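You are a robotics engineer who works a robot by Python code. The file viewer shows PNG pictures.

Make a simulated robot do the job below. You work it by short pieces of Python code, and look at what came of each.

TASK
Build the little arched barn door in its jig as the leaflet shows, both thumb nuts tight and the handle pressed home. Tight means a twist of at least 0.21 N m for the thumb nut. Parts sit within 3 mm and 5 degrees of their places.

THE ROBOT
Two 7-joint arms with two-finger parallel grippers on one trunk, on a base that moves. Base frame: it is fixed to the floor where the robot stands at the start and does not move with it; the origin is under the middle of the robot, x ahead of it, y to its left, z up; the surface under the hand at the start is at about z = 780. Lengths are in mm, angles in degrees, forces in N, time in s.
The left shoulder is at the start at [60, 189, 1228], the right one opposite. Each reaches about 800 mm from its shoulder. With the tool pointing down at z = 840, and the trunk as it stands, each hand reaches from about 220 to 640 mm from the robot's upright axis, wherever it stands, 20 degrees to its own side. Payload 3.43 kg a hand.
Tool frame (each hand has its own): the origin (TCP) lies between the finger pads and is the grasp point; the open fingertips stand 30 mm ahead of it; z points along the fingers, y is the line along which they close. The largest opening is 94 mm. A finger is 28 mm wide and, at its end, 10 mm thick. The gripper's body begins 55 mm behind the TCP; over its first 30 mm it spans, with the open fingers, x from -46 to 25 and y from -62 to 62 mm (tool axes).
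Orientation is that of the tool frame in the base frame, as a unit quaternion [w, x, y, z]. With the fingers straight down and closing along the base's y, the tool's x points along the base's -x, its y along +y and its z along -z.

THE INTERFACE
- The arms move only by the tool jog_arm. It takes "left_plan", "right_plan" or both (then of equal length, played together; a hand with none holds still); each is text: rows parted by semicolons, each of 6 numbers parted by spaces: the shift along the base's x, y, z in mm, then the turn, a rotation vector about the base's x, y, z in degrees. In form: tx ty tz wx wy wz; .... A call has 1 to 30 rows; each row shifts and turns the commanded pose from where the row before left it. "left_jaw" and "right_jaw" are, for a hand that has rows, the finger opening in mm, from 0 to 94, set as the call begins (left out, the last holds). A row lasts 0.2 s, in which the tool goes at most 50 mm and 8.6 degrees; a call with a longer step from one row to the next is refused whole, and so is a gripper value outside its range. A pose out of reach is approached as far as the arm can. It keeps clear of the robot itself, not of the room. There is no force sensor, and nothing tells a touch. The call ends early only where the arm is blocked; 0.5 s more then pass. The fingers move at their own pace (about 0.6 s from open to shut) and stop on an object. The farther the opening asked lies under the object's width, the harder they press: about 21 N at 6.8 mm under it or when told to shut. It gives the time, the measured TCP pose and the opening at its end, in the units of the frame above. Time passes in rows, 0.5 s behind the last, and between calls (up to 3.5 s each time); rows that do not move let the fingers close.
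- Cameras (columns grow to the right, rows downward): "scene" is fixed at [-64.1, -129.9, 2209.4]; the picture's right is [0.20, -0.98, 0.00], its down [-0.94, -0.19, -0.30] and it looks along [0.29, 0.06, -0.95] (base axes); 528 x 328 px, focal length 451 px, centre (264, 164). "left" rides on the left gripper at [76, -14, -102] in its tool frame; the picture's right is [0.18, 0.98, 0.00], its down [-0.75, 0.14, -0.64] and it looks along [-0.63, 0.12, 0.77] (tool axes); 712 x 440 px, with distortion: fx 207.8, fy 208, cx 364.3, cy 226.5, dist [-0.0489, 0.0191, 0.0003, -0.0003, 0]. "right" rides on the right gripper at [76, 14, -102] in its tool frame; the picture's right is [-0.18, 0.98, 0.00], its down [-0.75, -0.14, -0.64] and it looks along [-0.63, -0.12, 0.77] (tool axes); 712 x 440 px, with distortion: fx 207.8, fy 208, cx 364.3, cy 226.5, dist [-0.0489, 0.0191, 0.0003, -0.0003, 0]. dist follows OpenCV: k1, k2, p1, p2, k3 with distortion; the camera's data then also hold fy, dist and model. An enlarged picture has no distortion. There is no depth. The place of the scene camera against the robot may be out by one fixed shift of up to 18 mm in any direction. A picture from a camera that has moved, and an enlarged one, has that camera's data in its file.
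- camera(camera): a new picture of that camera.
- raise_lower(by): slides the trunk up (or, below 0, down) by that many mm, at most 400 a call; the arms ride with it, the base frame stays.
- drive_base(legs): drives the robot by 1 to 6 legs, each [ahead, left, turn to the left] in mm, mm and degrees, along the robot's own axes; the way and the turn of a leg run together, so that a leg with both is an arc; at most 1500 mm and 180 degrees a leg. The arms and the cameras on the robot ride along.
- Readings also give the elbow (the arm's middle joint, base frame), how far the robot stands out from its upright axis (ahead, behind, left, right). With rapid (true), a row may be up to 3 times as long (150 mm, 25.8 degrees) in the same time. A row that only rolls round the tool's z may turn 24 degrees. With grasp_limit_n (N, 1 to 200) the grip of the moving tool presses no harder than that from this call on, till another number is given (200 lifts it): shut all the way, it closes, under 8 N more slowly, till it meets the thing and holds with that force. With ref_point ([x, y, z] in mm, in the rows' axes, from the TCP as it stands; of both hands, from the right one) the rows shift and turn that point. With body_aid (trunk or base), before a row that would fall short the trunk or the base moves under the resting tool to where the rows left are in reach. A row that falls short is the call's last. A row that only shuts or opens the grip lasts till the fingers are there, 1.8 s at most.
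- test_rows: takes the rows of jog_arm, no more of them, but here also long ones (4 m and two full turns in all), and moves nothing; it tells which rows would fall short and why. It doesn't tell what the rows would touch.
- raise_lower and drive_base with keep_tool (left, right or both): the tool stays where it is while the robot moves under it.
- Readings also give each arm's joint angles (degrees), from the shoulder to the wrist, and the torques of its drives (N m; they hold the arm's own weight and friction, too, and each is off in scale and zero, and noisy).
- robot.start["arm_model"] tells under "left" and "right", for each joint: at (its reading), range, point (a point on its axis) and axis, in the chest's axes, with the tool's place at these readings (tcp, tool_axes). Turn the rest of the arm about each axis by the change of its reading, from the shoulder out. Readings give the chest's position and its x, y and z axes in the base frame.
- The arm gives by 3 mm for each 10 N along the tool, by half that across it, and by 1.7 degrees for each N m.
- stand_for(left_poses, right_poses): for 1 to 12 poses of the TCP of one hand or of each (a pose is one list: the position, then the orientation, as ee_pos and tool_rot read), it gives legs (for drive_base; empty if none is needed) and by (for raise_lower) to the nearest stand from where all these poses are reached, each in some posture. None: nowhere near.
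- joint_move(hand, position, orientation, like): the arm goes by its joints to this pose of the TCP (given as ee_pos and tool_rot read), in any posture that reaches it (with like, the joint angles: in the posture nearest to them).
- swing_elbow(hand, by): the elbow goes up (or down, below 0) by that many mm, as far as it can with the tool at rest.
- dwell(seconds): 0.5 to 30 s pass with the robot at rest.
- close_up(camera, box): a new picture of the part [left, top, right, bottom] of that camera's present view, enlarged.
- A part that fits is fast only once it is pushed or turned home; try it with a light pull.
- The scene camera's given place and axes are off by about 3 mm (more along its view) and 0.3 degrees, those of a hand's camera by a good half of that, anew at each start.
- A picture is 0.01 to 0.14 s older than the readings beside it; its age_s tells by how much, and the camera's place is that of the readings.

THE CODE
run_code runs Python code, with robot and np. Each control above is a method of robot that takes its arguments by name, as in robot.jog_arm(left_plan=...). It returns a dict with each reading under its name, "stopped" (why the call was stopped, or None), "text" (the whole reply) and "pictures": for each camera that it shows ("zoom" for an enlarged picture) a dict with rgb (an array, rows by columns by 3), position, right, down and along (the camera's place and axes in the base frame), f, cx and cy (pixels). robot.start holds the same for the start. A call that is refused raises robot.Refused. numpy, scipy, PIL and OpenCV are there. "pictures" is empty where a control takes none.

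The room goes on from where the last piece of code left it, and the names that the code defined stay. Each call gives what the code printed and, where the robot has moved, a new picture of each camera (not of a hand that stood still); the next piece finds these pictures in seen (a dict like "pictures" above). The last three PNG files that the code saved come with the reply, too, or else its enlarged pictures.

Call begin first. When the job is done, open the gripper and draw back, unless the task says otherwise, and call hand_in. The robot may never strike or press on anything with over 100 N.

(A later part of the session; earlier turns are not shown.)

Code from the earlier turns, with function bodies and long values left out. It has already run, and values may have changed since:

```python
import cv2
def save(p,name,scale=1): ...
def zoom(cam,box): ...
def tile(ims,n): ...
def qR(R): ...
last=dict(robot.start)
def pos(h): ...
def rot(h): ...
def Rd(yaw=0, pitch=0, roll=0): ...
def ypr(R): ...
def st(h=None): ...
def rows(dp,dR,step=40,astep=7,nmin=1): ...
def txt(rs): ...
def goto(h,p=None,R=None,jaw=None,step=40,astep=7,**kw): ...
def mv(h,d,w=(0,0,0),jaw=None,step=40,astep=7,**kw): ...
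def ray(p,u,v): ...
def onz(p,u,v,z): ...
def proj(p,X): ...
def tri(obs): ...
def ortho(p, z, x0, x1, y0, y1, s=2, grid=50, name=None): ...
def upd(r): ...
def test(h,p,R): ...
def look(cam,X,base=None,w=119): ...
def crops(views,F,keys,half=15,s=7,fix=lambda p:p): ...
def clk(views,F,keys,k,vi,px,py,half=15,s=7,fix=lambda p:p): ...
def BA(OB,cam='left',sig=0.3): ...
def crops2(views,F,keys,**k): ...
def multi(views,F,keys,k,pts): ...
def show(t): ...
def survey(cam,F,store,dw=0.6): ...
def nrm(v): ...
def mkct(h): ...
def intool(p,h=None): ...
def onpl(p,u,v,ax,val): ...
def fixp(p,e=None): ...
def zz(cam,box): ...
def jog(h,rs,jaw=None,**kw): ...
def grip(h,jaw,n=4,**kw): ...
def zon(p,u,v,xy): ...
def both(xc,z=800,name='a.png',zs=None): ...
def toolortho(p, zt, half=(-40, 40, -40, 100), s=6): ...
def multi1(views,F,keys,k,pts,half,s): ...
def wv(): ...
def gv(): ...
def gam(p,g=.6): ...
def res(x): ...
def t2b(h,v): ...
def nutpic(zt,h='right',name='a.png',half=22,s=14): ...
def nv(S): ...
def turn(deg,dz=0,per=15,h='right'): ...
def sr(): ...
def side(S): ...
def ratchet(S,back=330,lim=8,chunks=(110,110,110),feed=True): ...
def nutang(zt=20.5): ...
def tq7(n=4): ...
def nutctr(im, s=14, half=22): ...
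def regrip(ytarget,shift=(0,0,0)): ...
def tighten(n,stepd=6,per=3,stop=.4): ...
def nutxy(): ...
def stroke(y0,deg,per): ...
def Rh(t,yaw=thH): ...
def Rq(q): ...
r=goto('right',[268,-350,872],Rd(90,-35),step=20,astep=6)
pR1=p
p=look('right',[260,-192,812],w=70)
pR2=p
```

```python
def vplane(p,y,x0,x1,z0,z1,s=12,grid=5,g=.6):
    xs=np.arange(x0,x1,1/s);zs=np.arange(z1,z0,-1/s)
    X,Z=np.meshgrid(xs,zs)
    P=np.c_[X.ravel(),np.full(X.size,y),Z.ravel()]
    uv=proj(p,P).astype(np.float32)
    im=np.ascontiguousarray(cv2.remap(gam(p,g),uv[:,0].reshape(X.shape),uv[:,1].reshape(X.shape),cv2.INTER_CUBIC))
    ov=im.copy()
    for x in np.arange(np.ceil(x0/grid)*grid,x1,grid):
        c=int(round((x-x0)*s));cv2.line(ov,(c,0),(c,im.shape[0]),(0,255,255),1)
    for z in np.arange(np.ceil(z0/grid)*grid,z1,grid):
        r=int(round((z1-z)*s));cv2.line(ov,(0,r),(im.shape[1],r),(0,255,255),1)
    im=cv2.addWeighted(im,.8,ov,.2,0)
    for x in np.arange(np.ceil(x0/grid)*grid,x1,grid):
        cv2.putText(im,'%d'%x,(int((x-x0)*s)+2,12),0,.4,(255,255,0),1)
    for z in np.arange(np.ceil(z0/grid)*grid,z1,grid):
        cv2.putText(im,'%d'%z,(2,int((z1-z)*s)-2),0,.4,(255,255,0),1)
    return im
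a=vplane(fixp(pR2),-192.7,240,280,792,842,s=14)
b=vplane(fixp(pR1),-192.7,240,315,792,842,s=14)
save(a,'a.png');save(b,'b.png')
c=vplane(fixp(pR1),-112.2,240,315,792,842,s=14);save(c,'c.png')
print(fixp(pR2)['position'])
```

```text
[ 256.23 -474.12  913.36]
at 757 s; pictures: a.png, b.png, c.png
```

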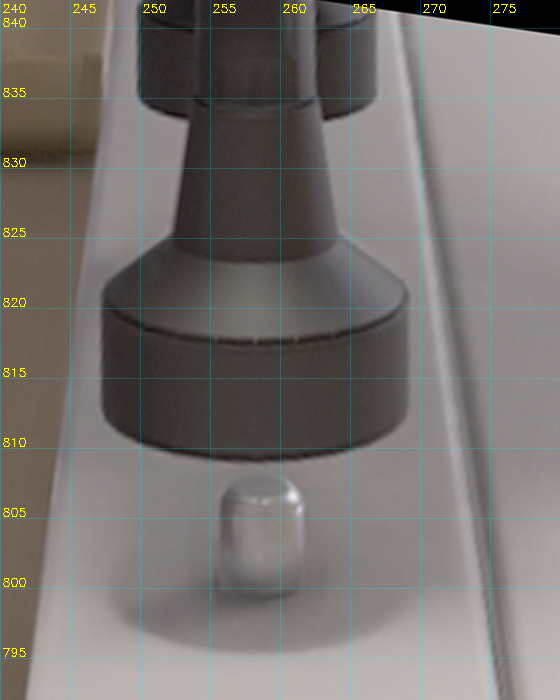

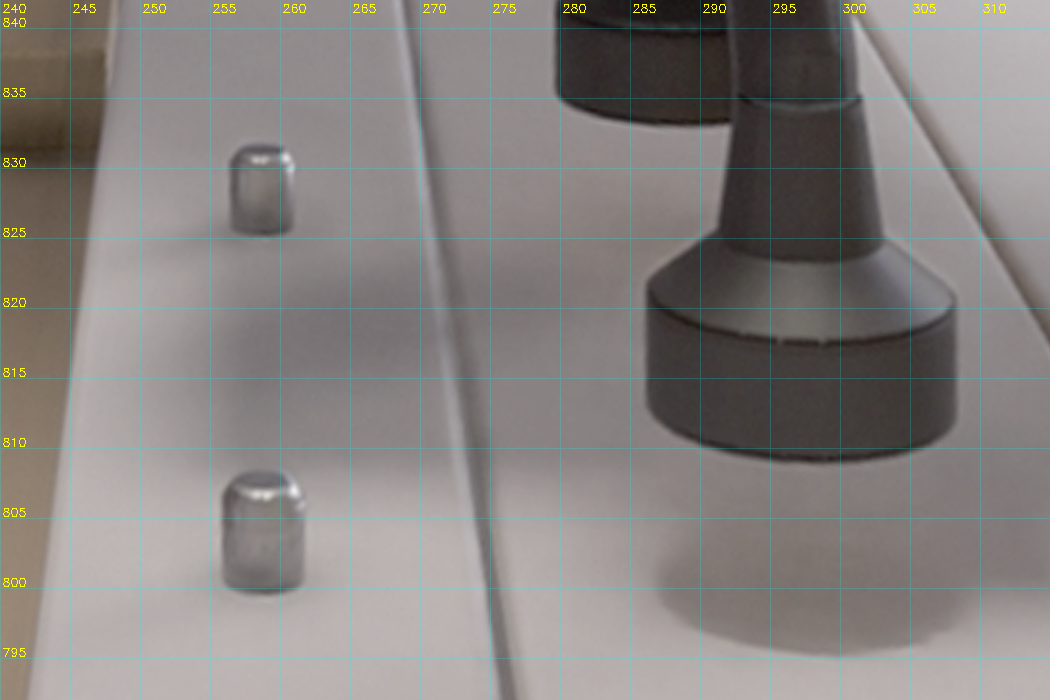

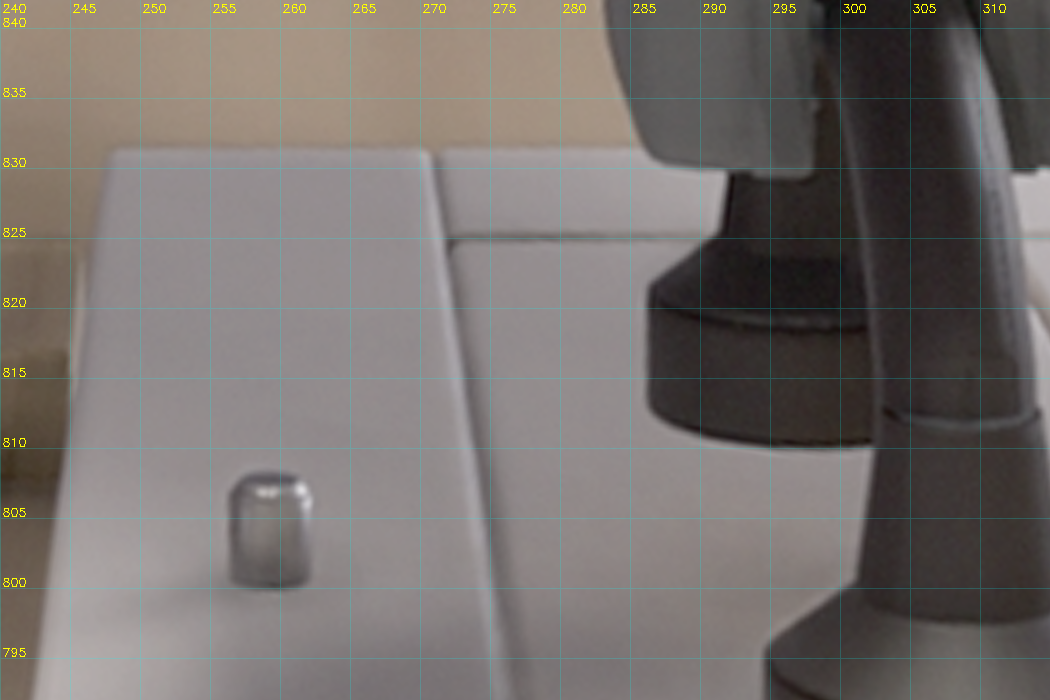

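```python
def chk(tag=''):
    st('left')
    p=look('right',[259,-192,812],w=70)
    a=vplane(fixp(p),-192.7,240,280,790,840,s=12)
    q=look('left',[275,-150,805],w=300)
    b=toolortho(q,pos('left')[2]-806.3,(-25,95,-20,60),s=5)
    return np.hstack([a[:600],b[:600]])
mv('left',[0.5,0,-3.5],step=2)
upd(robot.dwell(seconds=0.5))
save(chk(),'a.png')
```

```text
left pos [ 259.9 -152.1  867.1] ypr [-90.65   0.     0.  ] open 8.9 q [-59.5, 61.9, -1.1, 105.6, 0.3, 13.6, -31.4] tq [0.1, -14.06, -7.36, -1.55, -0.01, -0.06, -0.07]
at 759 s; pictures: scene, left, a.png
```

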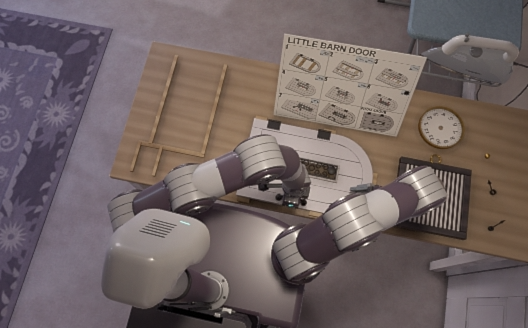

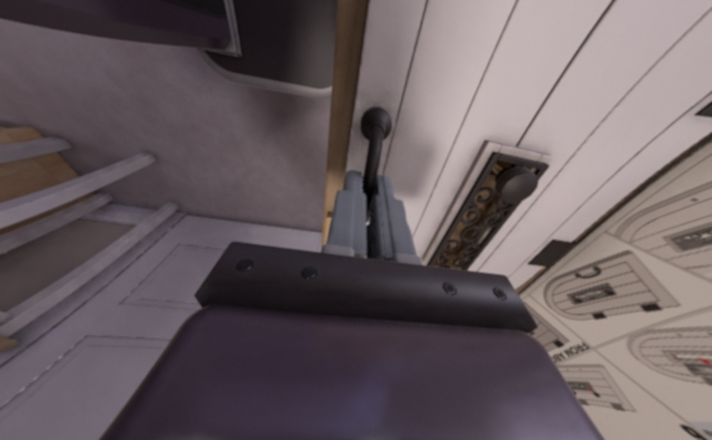

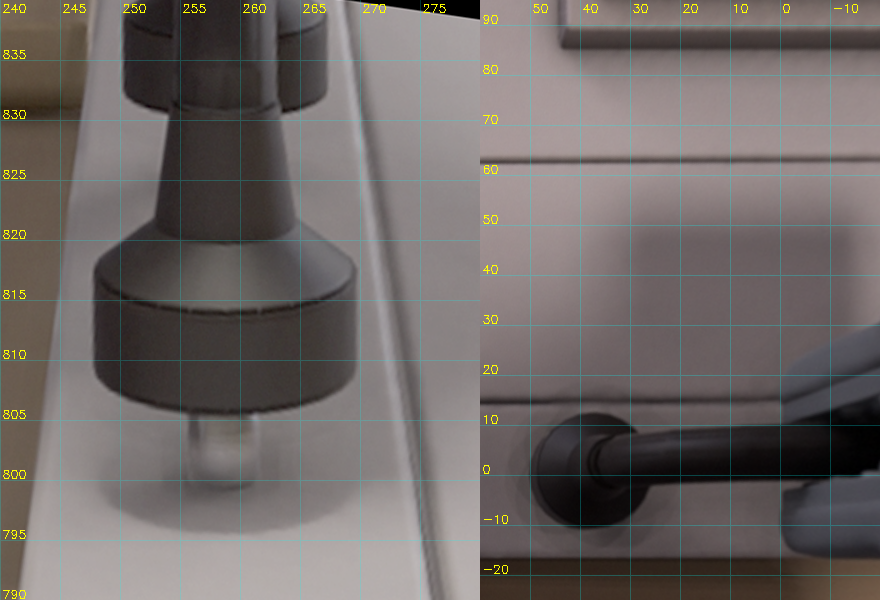

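```python
for i in range(4):
    mv('left',[0,0,-1.5])
    print(pos('left'),ypr(rot('left')),last['left_joint torques'])
    if last['left_joint torques'][1]>-11: break
save(chk(),'a.png')
```

```text
[ 259.5 -153.4  866.2] [-90.65   0.     0.  ] [-0.36, -13.94, -7.16, -1.3, -0.04, -0.13, 0.01]
[ 260.6 -152.2  865.1] [-90.65   0.08  -0.08] [-0.33, -13.85, -7.16, -1.27, -0.03, -0.09, -0.03]
[ 260.6 -153.3  864.7] [-90.57   0.24  -0.08] [0.2, -13.48, -7.66, -1.44, 0.03, -0.23, -0.08]
[ 260.6 -152.1  861.7] [-90.57   0.16  -0.  ] [-0.06, -14.59, -7.26, -1.09, 0.09, -0.24, -0.1]
left pos [ 260.6 -152.1  861.7] ypr [-90.57   0.16  -0.  ] open 8.9 q [-59.5, 62.8, -0.9, 104.9, 0.1, 13.3, -31.1] tq [-0.06, -14.59, -7.26, -1.09, 0.09, -0.24, -0.1]
at 761 s; pictures: scene, left, a.png
```

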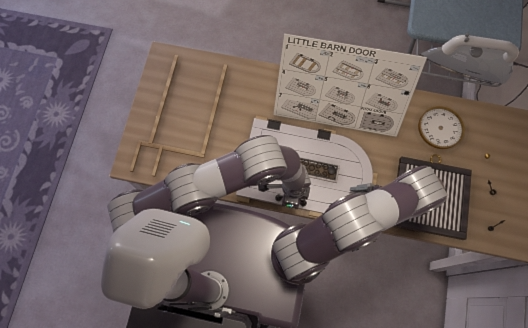

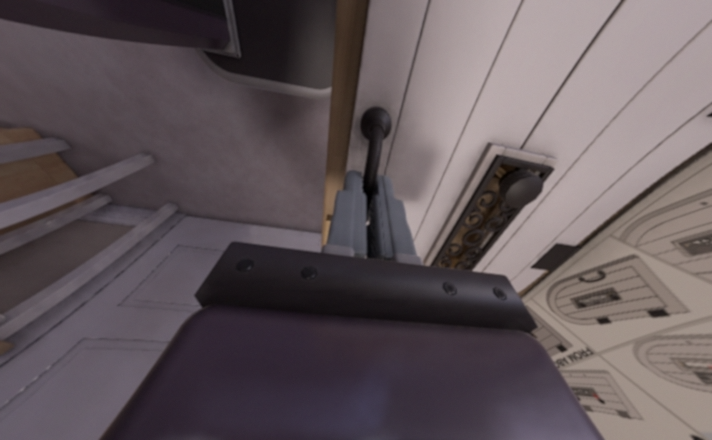

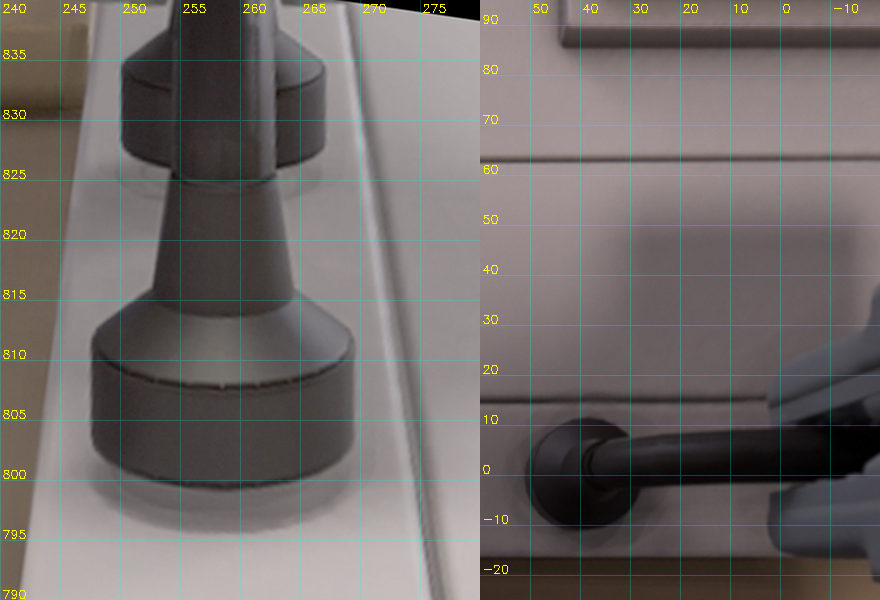

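```python
for i in range(5):
    mv('left',[0,0,-1.5])
    print(pos('left'),ypr(rot('left')),last['left_joint torques'])
    if last['left_joint torques'][1]>-8: break
save(chk(),'a.png')
```

```text
[ 260.1 -150.9  861.1] [-90.49   0.08  -0.08] [-0.47, -14.48, -7.28, -0.76, -0.05, -0.09, -0.05]
[ 261.5 -151.1  859.2] [-90.65   0.16  -0.  ] [0.3, -15.0, -8.1, -2.07, -0.09, -0.41, -0.08]
[ 261.5 -151.1  859.2] [-90.65   0.16  -0.  ] [-1.21, -12.88, -6.58, -1.29, 0.11, -0.34, -0.09]
[ 261.5 -151.1  859.2] [-90.65   0.16  -0.  ] [-0.63, -10.87, -5.69, -1.19, 0.04, -0.33, -0.06]
[ 261.5 -151.1  859.2] [-90.65   0.08   0.08] [-0.94, -10.26, -5.18, -1.08, 0.07, -0.65, -0.05]
left pos [ 261.5 -151.1  859.2] ypr [-90.65   0.08   0.08] open 8.9 q [-59.5, 63.3, -0.7, 104.5, -0.1, 12.9, -31.0] tq [-0.94, -10.26, -5.18, -1.08, 0.07, -0.65, -0.05]
at 763 s; pictures: scene, left, a.png
```

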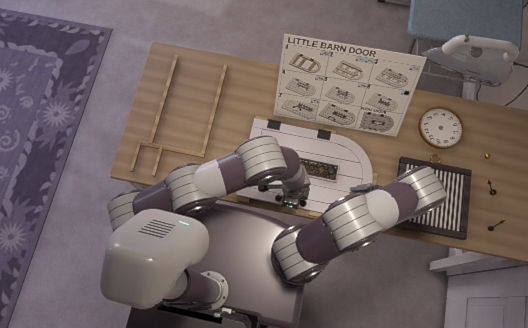

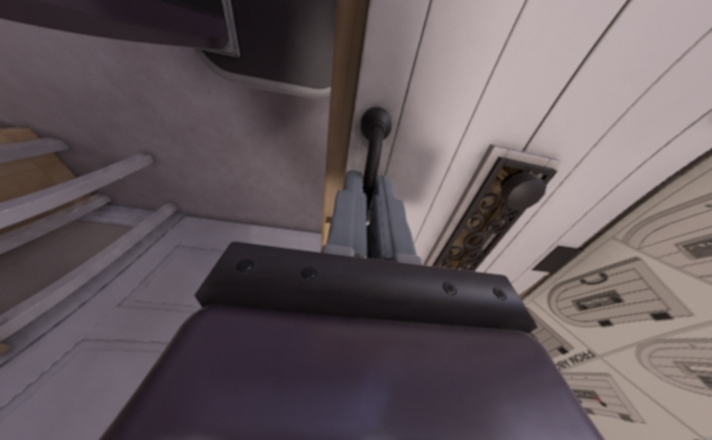

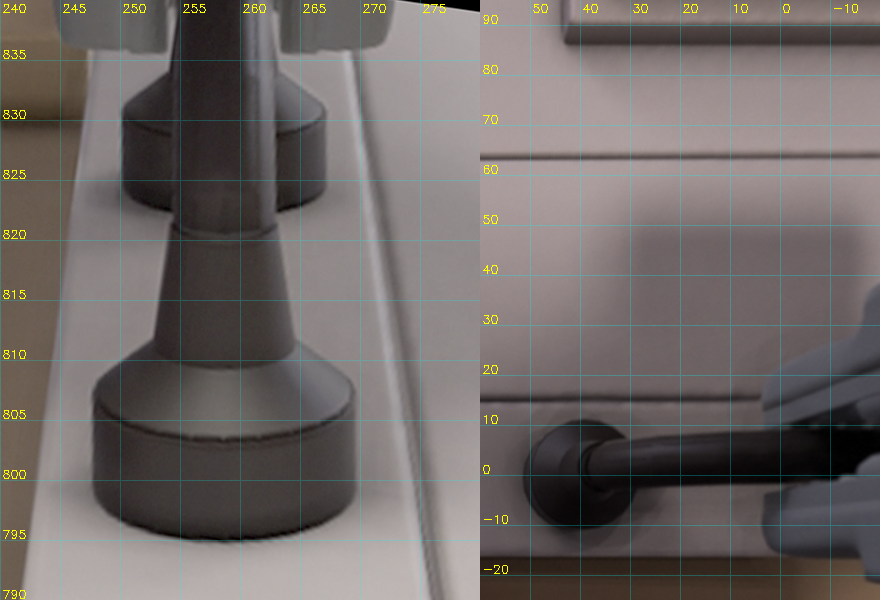

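```python
ex=0
for i in range(4):
    r=mv('left',[0,0,-1.5]); ex+=1.5
    print(pos('left'),ypr(rot('left')),last['left_joint torques'],r['stopped'])
    if last['left_joint torques'][1]>-4 or r['stopped']: break
upd(robot.dwell(seconds=1.0))
save(chk(),'a.png');print(ex)
```

```text
[ 258.3 -150.7  857.2] [-90.65  -0.08   0.08] [-0.64, -9.09, -4.61, -0.82, 0.17, -0.37, -0.11] None
[ 259.2 -152.3  855.5] [-90.65   0.08  -0.08] [-0.34, -10.72, -4.78, -0.66, 0.0, -0.42, -0.02] None
[ 259.8 -152.2  853.1] [-90.57   0.08   0.08] [-1.07, -10.35, -5.46, -1.0, 0.11, -0.53, 0.01] None
[ 259.7 -152.1  853.1] [-90.57  -0.08   0.08] [-0.31, -9.85, -4.55, -0.04, 0.02, -0.28, -0.02] None
left pos [ 259.7 -152.1  853.1] ypr [-90.57   0.     0.16] open 8.4 q [-59.6, 64.0, -0.5, 104.0, -0.4, 12.4, -30.5] tq [-0.68, -9.81, -4.16, -0.21, 0.17, -0.17, -0.09]
6.0
at 766 s; pictures: scene, left, a.png
```

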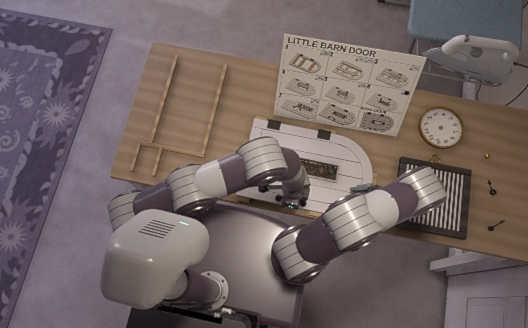

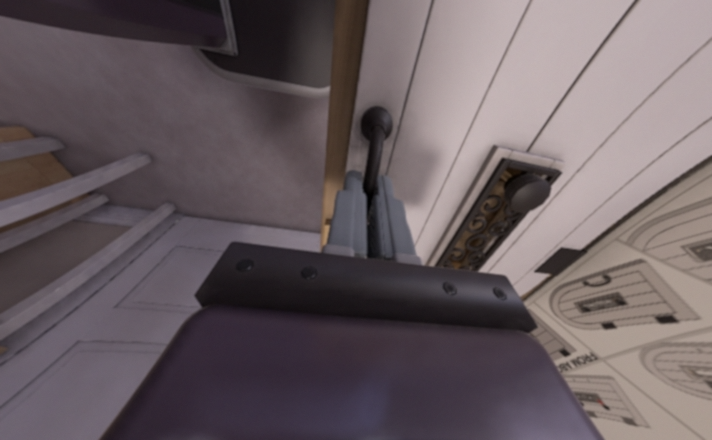

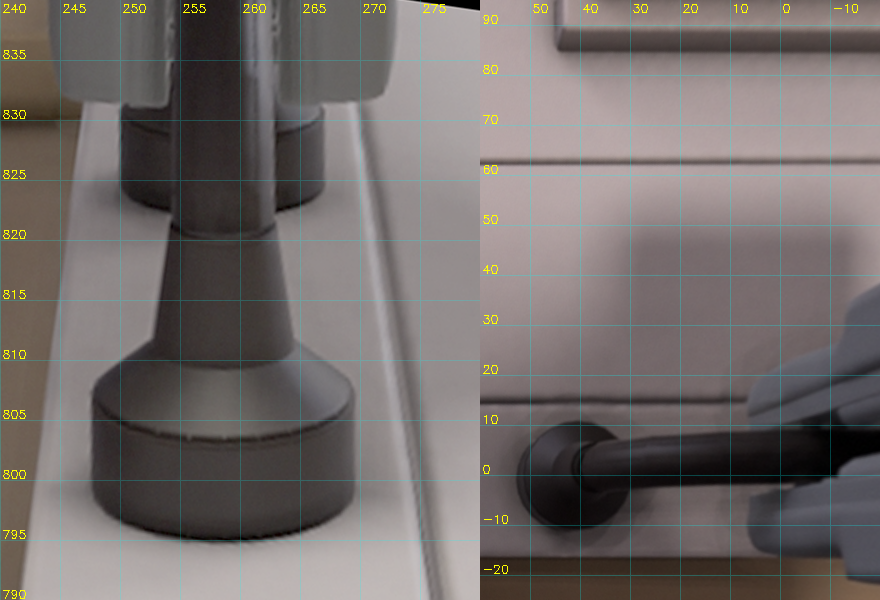

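```python
def rv():
    p=look('right',[259,-192,806],w=70)
    return vplane(fixp(p),-192.7,240,277,790,838,s=8)
ims=[rv()]
for d in (2.5,1.5,1,1):
    mv('left',[0,0,d])
    print(pos('left'),ypr(rot('left')),last['left_joint torques'])
    ims.append(rv())
save(np.hstack(ims),'a.png')
```

```text
[ 259.7 -152.1  853.1] [-90.57   0.     0.16] [-0.39, -12.44, -5.14, 0.0, 0.13, 0.01, -0.07]
[ 259.8 -152.1  853.1] [-90.57  -0.08   0.08] [1.53, -13.06, -5.8, -0.24, -0.18, 0.21, -0.06]
[ 259.8 -152.1  853.1] [-90.57  -0.08   0.08] [-0.1, -13.02, -5.59, 0.16, -0.04, 0.3, -0.06]
[ 259.8 -152.1  853.1] [-90.57  -0.08   0.08] [-0.25, -14.14, -6.06, 0.54, -0.07, 0.69, -0.02]
at 768 s; pictures: scene, a.png
```

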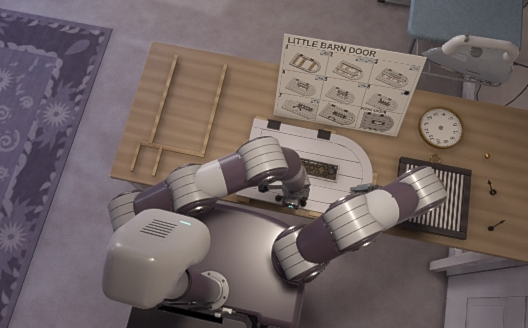

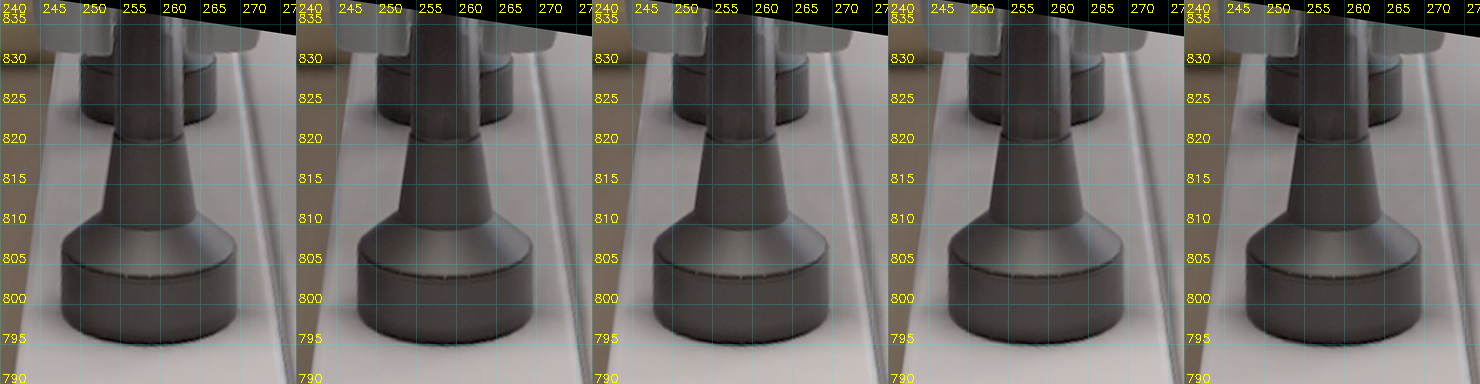

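```python
def rv2():
    p=look('right',[259,-192,802],w=90)
    return vplane(fixp(p),-192.7,230,277,780,838,s=7)
ims=[rv2()]
for d in (1,1,1):
    mv('left',[0,0,d])
    print(pos('left'),ypr(rot('left')),last['left_joint torques'])
    ims.append(rv2())
    if pos('left')[2]>854.5: break
save(np.hstack(ims),'a.png')
```

```text
[ 259.8 -151.8  853.1] [-90.65   0.     0.  ] [1.27, -14.36, -6.53, -0.38, -0.2, 0.67, 0.03]
[ 259.9 -151.8  853.1] [-90.65   0.     0.  ] [0.71, -16.11, -7.91, -1.15, 0.02, 0.5, -0.1]
[ 259.8 -151.9  853.2] [-90.65   0.     0.  ] [-0.99, -16.79, -7.76, -0.16, 0.02, 0.63, -0.07]
at 769 s; pictures: scene, a.png
```

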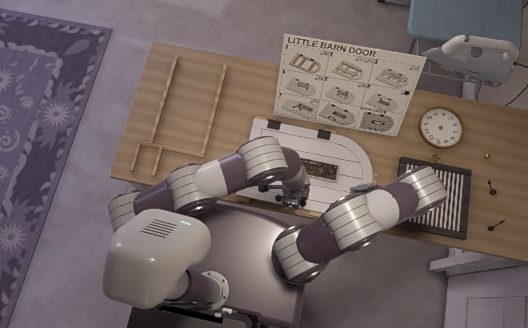

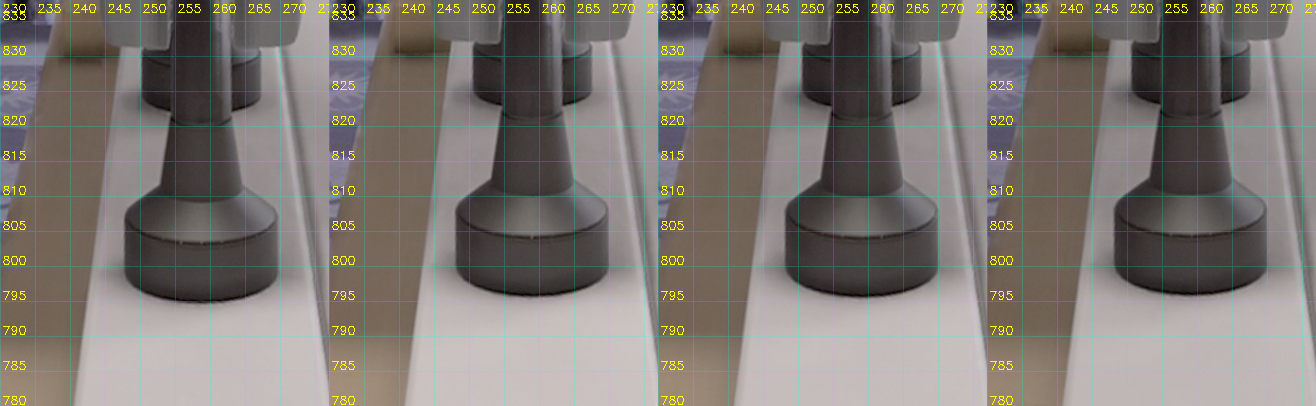

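```python
mv('left',[0,0,-3.5])
print(last['left_joint torques'])
grip('left',28,n=4)
mv('left',[0,0,35],step=12)
grip('left',0,n=4)
goto('left',[259.7,-152.2,879],Rd(-65),step=10)
st('left')
p=look('right',[259,-165,825],w=119)
save(gam(p,.6)[::-1,::-1].copy(),'a.png')
```

```text
[0.72, -13.93, -7.41, -1.15, 0.03, 0.08, -0.09]
left pos [ 260.3 -152.3  877.3] ypr [-65.09   0.13  -0.22] open 0.0 q [-59.4, 59.6, 0.1, 105.7, 0.9, 14.5, -6.6] tq [-0.14, -13.73, -7.0, -1.1, 0.08, -0.1, -0.09]
at 774 s; pictures: scene, left, a.png
```

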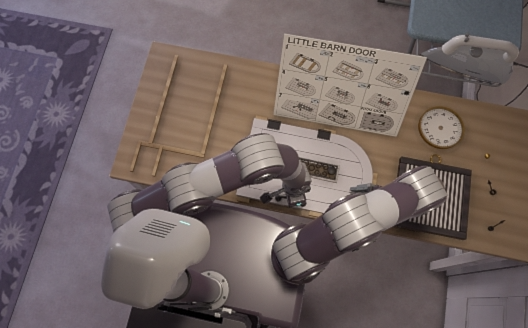

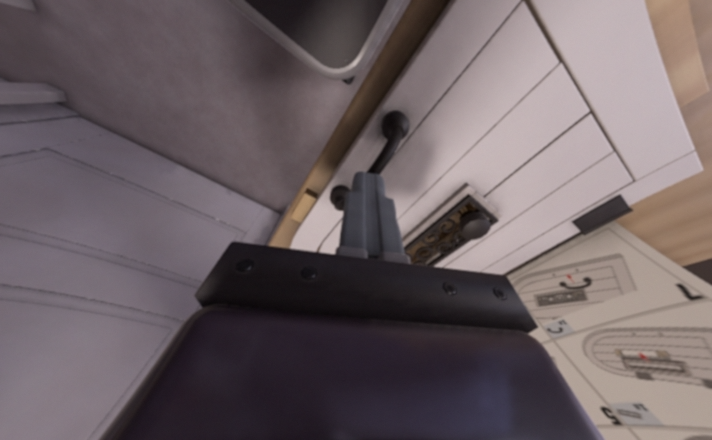

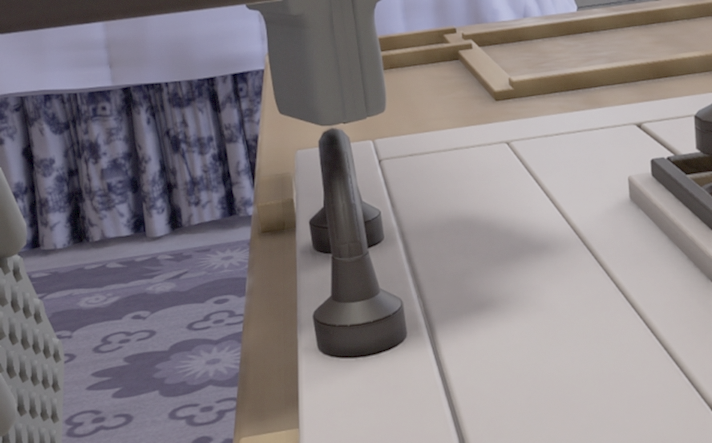

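```python
ims=[rv2()]
tot=0
for i in range(8):
    r=mv('left',[0,0,-2]); tot+=2
    tq=last['left_joint torques']
    print(tot,pos('left'),last['left_opening'],tq,r['stopped'])
    if tq[1]>-3.5 or r['stopped'] or last['left_opening']>1.5: break
upd(robot.dwell(seconds=0.6))
ims.append(rv2())
mv('left',[0,0,tot+8],step=6)
ims.append(rv2())
st('left')
save(np.hstack(ims),'a.png')
```

```text
2 [ 260.  -152.1  876.7] 0.0 [0.11, -13.84, -7.32, -1.26, 0.02, -0.07, -0.08] None
4 [ 260.5 -152.7  874.1] 0.0 [-0.28, -13.75, -7.07, -1.4, 0.01, -0.11, -0.04] None
6 [ 261.8 -153.   871.9] 0.0 [-0.25, -13.98, -7.36, -1.32, -0.03, -0.05, 0.0] None
8 [ 261.5 -152.8  871.9] 0.0 [-0.16, -10.9, -5.46, -0.53, 0.01, 0.04, -0.04] None
10 [ 261.5 -152.9  871.8] 0.0 [-1.21, -10.51, -5.71, -1.33, 0.08, -0.31, -0.04] None
12 [ 261.4 -152.8  871.7] 0.0 [-0.16, -8.32, -3.24, 0.34, 0.12, -0.18, -0.11] None
14 [ 261.4 -152.9  871.6] 0.0 [-1.2, -6.21, -3.22, -0.35, 0.06, -0.54, -0.03] None
16 [ 261.4 -152.9  871.6] 0.0 [-1.45, -4.16, -1.98, -0.92, 0.15, -0.99, -0.04] None
left pos [ 259.4 -152.1  887.7] ypr [-65.35   0.03  -0.16] open 0.0 q [-59.5, 58.0, 0.3, 106.4, 0.9, 15.2, -6.6] tq [-0.34, -13.61, -7.2, -0.91, 0.07, -0.1, -0.05]
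at 779 s; pictures: scene, left, a.png
```

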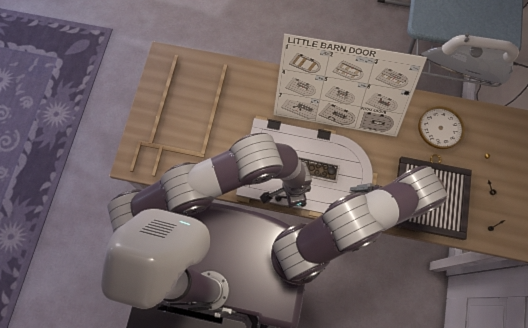

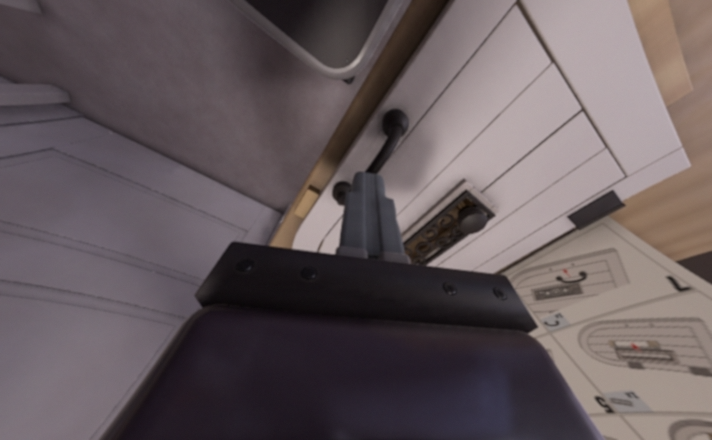

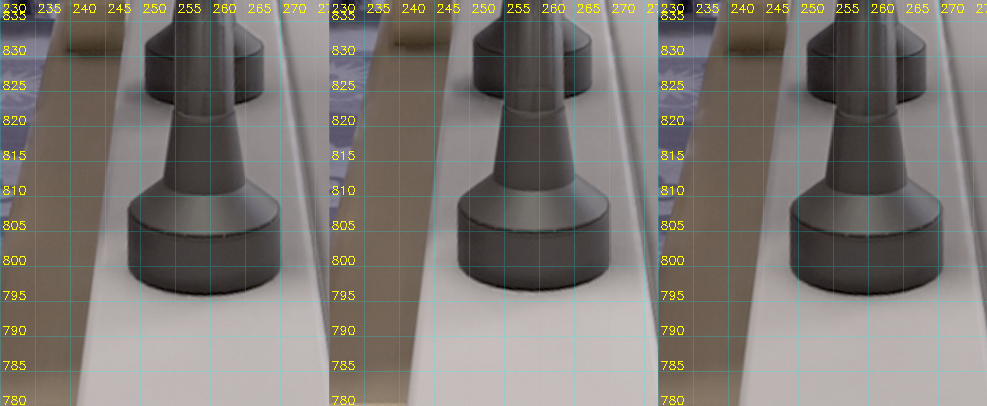

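```python
mv('left',[0,0,60],step=25)
grip('left',60,n=3)
r=goto('right',[275,-385,930],Rd(90,-20),step=25,astep=7)
r=goto('right',[340,-430,1015],Rd(0),step=25,astep=7)
print(r['stopped'],'out of reach' in r['text'])
r=goto('left',[379,-133,915],Rd(-90),step=25)
st()
import types
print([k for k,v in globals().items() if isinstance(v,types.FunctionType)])
p=look('left',[379,-190,815],w=260)
save(gam(p,.6)[::-1,::-1].copy(),'a.png')
```

```text
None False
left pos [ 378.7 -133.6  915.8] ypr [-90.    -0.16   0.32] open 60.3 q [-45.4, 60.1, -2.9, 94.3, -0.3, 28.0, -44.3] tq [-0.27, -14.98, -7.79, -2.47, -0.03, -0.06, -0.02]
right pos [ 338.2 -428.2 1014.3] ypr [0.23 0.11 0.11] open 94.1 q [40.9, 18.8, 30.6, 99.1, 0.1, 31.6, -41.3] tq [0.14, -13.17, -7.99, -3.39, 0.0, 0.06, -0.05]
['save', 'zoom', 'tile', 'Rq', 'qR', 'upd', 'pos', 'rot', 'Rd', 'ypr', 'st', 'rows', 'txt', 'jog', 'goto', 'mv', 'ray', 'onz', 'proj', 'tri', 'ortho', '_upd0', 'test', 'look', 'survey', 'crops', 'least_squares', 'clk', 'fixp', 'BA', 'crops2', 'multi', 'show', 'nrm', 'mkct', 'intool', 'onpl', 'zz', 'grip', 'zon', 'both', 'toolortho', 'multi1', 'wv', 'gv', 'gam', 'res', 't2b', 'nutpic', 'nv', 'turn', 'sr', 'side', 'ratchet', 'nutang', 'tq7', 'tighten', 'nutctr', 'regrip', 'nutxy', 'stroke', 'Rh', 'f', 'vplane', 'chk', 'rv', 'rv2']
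at 788 s; pictures: scene, right, left, a.png
```

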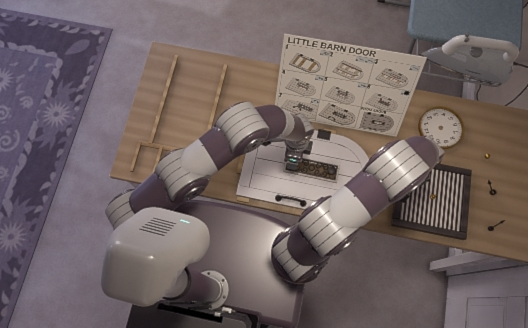

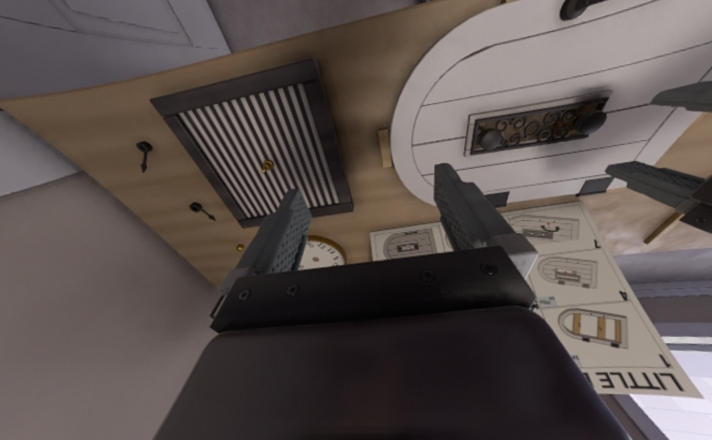

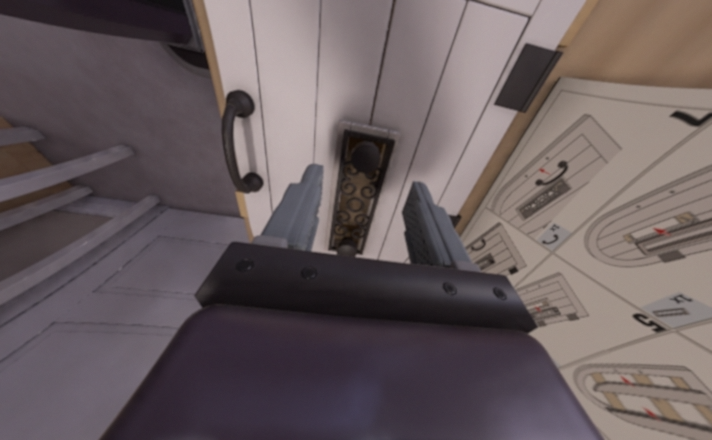

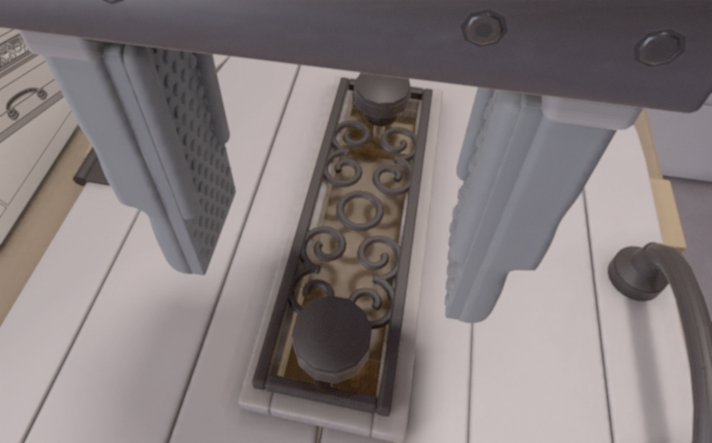

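```python
print(test('left',[379,-262,860],Rd(-90)))
print(test('left',[379,-133,852],Rd(-120)))
```

```text
every row is in reach
every row is in reach
at 788 s; pictures: scene
```

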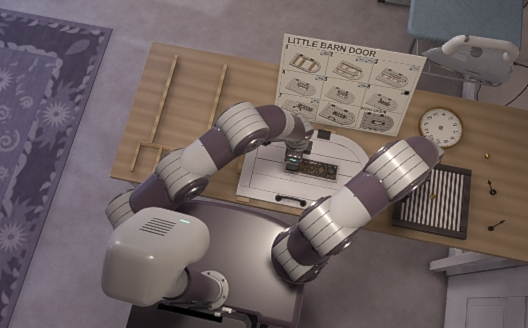

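```python
def nutimg(zt=20.5,s=14):
    p=zz('left',[305,150,424,224])
    q=intool(p);M=np.array([[0,1,0],[1,0,0],[0,0,-1.]])
    for a in('position','right','down','along'): q[a]=M@q[a]
    return p,ortho(q,-zt,-22,22,-22,22,s,0)
def nutangL(zt=20.5):
    s=14;p,im=nutimg(zt)
    g=cv2.GaussianBlur(np.sqrt(im.astype(np.float32).mean(2)),(0,0),2)
    gx=-cv2.Sobel(g,cv2.CV_32F,1,0);gy=-cv2.Sobel(g,cv2.CV_32F,0,1)
    yy,xx=np.mgrid[:g.shape[0],:g.shape[1]];X=22-xx/s;Y=22-yy/s
    r=np.hypot(X,Y);th=np.arctan2(gy,gx);rad=np.abs(np.cos(th-np.arctan2(Y,X)))
    m=(r>11.5)&(r<18.5)&(np.abs(Y)<9.5)&(rad>.93)&((X>0)|(r<15.3))
    z=np.sum((gx**2+gy**2)[m]**.75*np.exp(12j*th[m]))/np.sum((gx**2+gy**2)[m]**.75)
    a=np.degrees(np.angle(z))/12
    return a,(ypr(rot('left'))[0]-a)%30,abs(z),im
goto('left',[380,-133,875],Rd(-75),jaw=42,step=20)
upd(robot.dwell(seconds=.5));st('left')
p=look('left',[380,-133,828],w=119)
save(gam(toolortho(p,pos('left')[2]-829.5,(-24,24,-24,26),s=14)),'b.png')
```

```text
left pos [ 380.3 -133.6  873.2] ypr [-74.63  -0.32  -0.04] open 42.2 q [-45.0, 65.8, -1.5, 90.1, 0.1, 25.3, -29.7] tq [-0.19, -15.23, -8.34, -1.91, 0.04, -0.04, -0.03]
at 790 s; pictures: scene, left, b.png
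```

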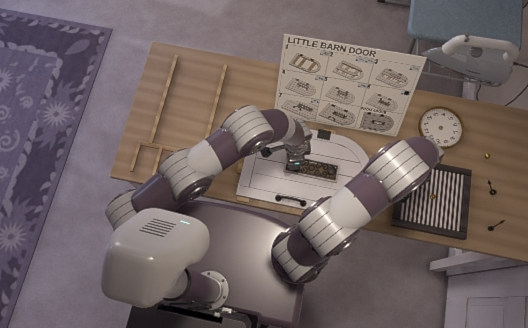

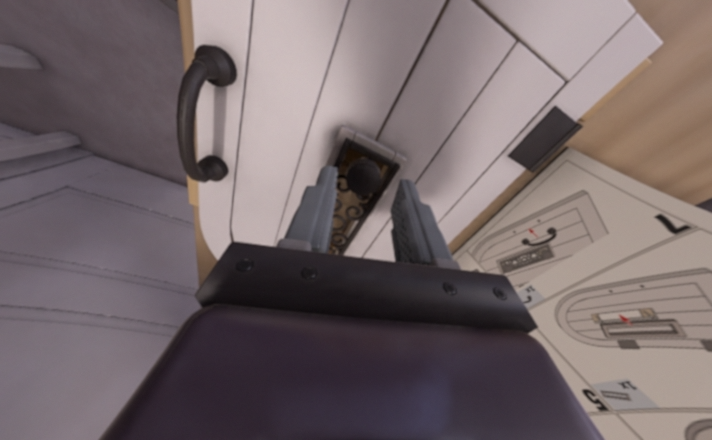

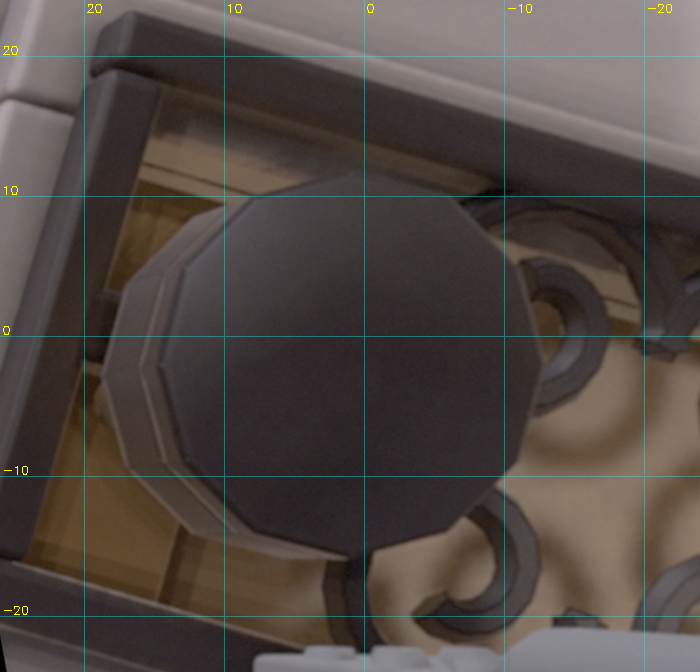

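```python
d=t2b('left',[0.95,-1.95,0]);d[2]=0
mv('left',d+np.array([0,0,-8]),w=(0,0,15),step=10)
mv('left',[0,0,849.8-pos('left')[2]],step=6)
upd(robot.dwell(seconds=.5));st('left')
a,w,c,im=nutangL();print(a,w,c)
p,_=nutimg()
save(gam(toolortho(p,pos('left')[2]-829.5,(-24,24,-24,26),s=14)),'b.png')
```

```text
left pos [ 378.7 -134.5  849.2] ypr [-59.75   0.1   -0.06] open 42.2 q [-45.3, 69.1, -0.6, 87.2, 0.0, 24.2, -14.4] tq [-0.04, -15.25, -8.46, -1.91, 0.05, -0.06, -0.05]
-0.25317955 0.5074879510224548 0.536713
at 792 s; pictures: scene, left, b.png
```

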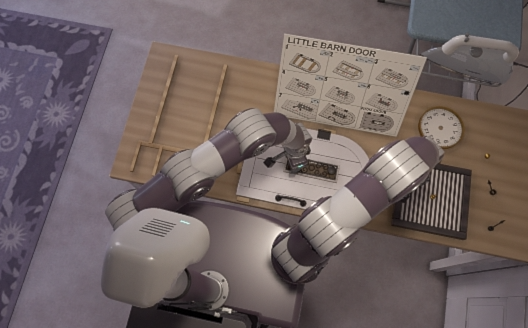

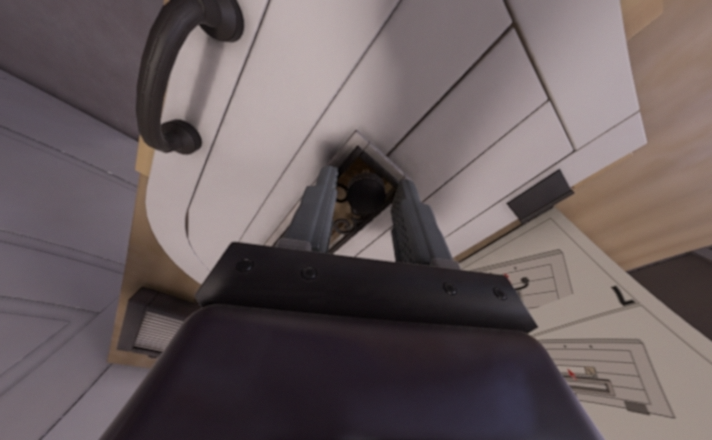

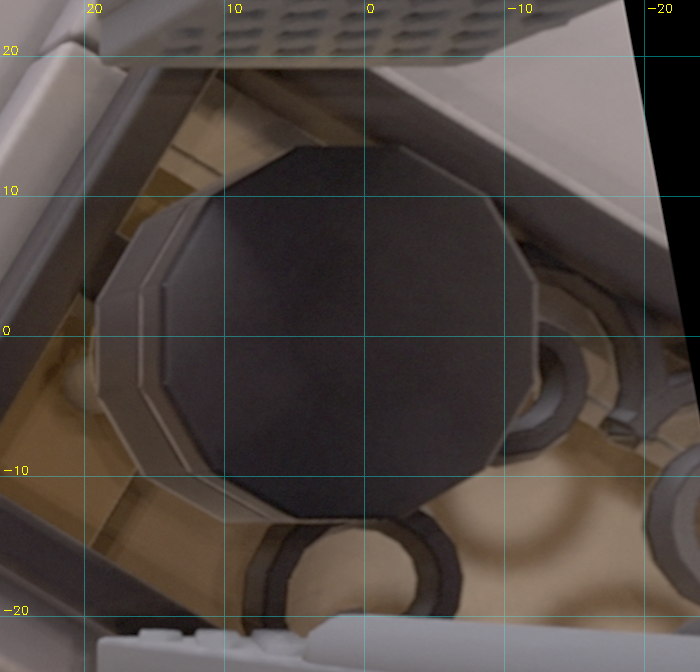

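```python
def twistcheck(n=8,d=3):
    z=[]
    for i in range(4):
        upd(robot.dwell(seconds=.5)); z.append(last['left_joint torques'][6])
    print('free j7',z)
    grip('left',0,n=4)
    a,w0,c,im=nutangL();print('open',last['left_opening'],'a %.1f w %.1f'%(a,w0),last['left_joint torques'])
    for i in range(n):
        turn(-d,per=3,h='left');t=[last['left_joint torques'][6]]
        upd(robot.dwell(seconds=.5));t.append(last['left_joint torques'][6])
        a,w,c,im=nutangL()
        print('yaw %.1f op %.1f slip %.1f nut %.1f'%(ypr(rot('left'))[0],last['left_opening'],a,(w-w0+15)%30-15),t)
    save(gam(im),'a.png')
mv('left',t2b('left',[0.7,0,0]))
twistcheck()
```

```text
free j7 [-0.07, -0.06, -0.06, -0.09]
open 27.3 a -0.1 w 0.3 [-0.63, -14.91, -7.88, -1.86, 0.25, 0.09, -0.1]
yaw -62.3 op 27.3 slip -2.6 nut 0.0 [-0.2, -0.24]
yaw -65.5 op 27.1 slip -5.9 nut 0.1 [-0.25, -0.21]
yaw -68.4 op 27.0 slip -8.9 nut 0.2 [-0.16, -0.19]
yaw -71.3 op 27.0 slip -11.5 nut -0.1 [-0.09, -0.19]
yaw -74.6 op 27.0 slip -14.5 nut -0.4 [-0.11, -0.16]
yaw -77.5 op 26.9 slip 12.5 nut -0.3 [-0.24, -0.11]
yaw -80.3 op 26.9 slip 10.2 nut -0.7 [-0.29, -0.15]
yaw -83.7 op 26.9 slip 7.7 nut -1.7 [-0.35, -0.29]
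at 804 s; pictures: scene, left, a.png
```

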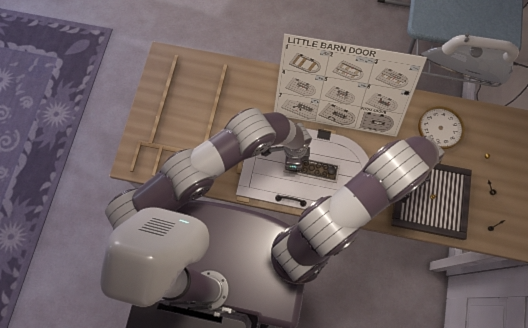

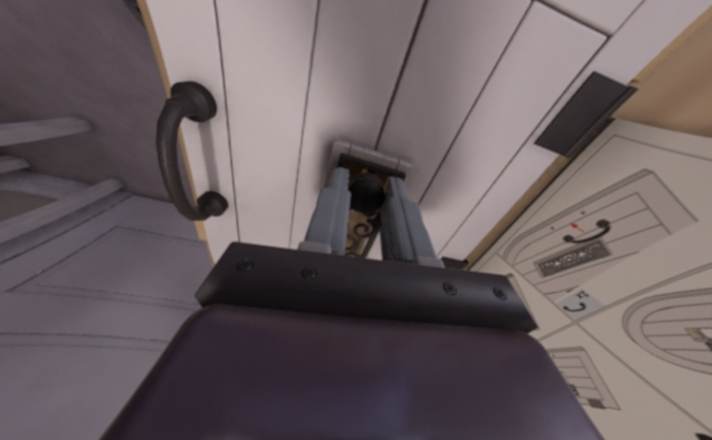

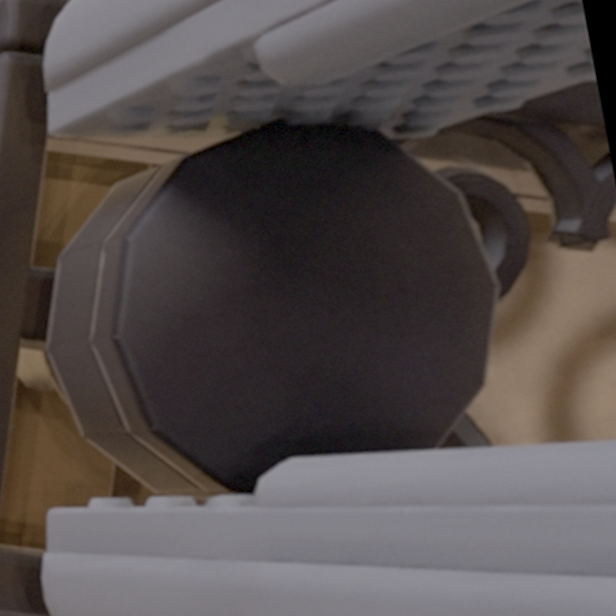

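```python
def twistmore(n=8,d=3,w0=0.3):
    for i in range(n):
        turn(-d,per=3,h='left');t=[last['left_joint torques'][6]]
        upd(robot.dwell(seconds=.5));t.append(last['left_joint torques'][6])
        a,w,c,im=nutangL()
        print('yaw %.1f op %.1f slip %.1f nut %.1f'%(ypr(rot('left'))[0],last['left_opening'],a,(w-w0+15)%30-15),t)
    save(gam(im),'a.png')
twistmore(12)
grip('left',42,n=3)
a,w,c,im=nutangL();print(a,w,c);save(gam(im),'b.png');st('left')
```

```text
yaw -86.4 op 26.9 slip 5.4 nut -2.2 [-0.23, -0.23]
yaw -89.7 op 26.9 slip 2.6 nut -2.6 [-0.19, -0.16]
yaw -92.5 op 27.0 slip -0.3 nut -2.5 [-0.19, -0.21]
yaw -95.4 op 27.0 slip -3.2 nut -2.5 [-0.23, -0.2]
yaw -98.6 op 27.1 slip -6.3 nut -2.6 [-0.16, -0.06]
yaw -101.4 op 27.2 slip -9.2 nut -2.6 [-0.21, -0.22]
yaw -104.5 op 27.6 slip -11.5 nut -3.3 [-0.23, -0.23]
yaw -107.2 op 27.6 slip -14.6 nut -3.0 [-0.17, -0.25]
yaw -110.6 op 27.6 slip 12.7 nut -3.6 [-0.09, -0.08]
yaw -113.5 op 27.3 slip 9.5 nut -3.3 [-0.1, -0.14]
yaw -116.4 op 27.2 slip 6.9 nut -3.6 [-0.11, -0.17]
yaw -119.2 op 26.8 slip 3.7 nut -3.2 [-0.16, -0.2]
3.139438 27.018385558887445 0.5484969
left pos [ 376.8 -132.5  849.2] ypr [-119.84    0.31   -0.08] open 42.2 q [-45.3, 68.2, 1.2, 86.5, -0.3, 24.1, -74.2] tq [0.01, -15.4, -8.28, -1.91, 0.02, -0.07, -0.02]
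at 817 s; pictures: scene, left, a.png, b.png
```

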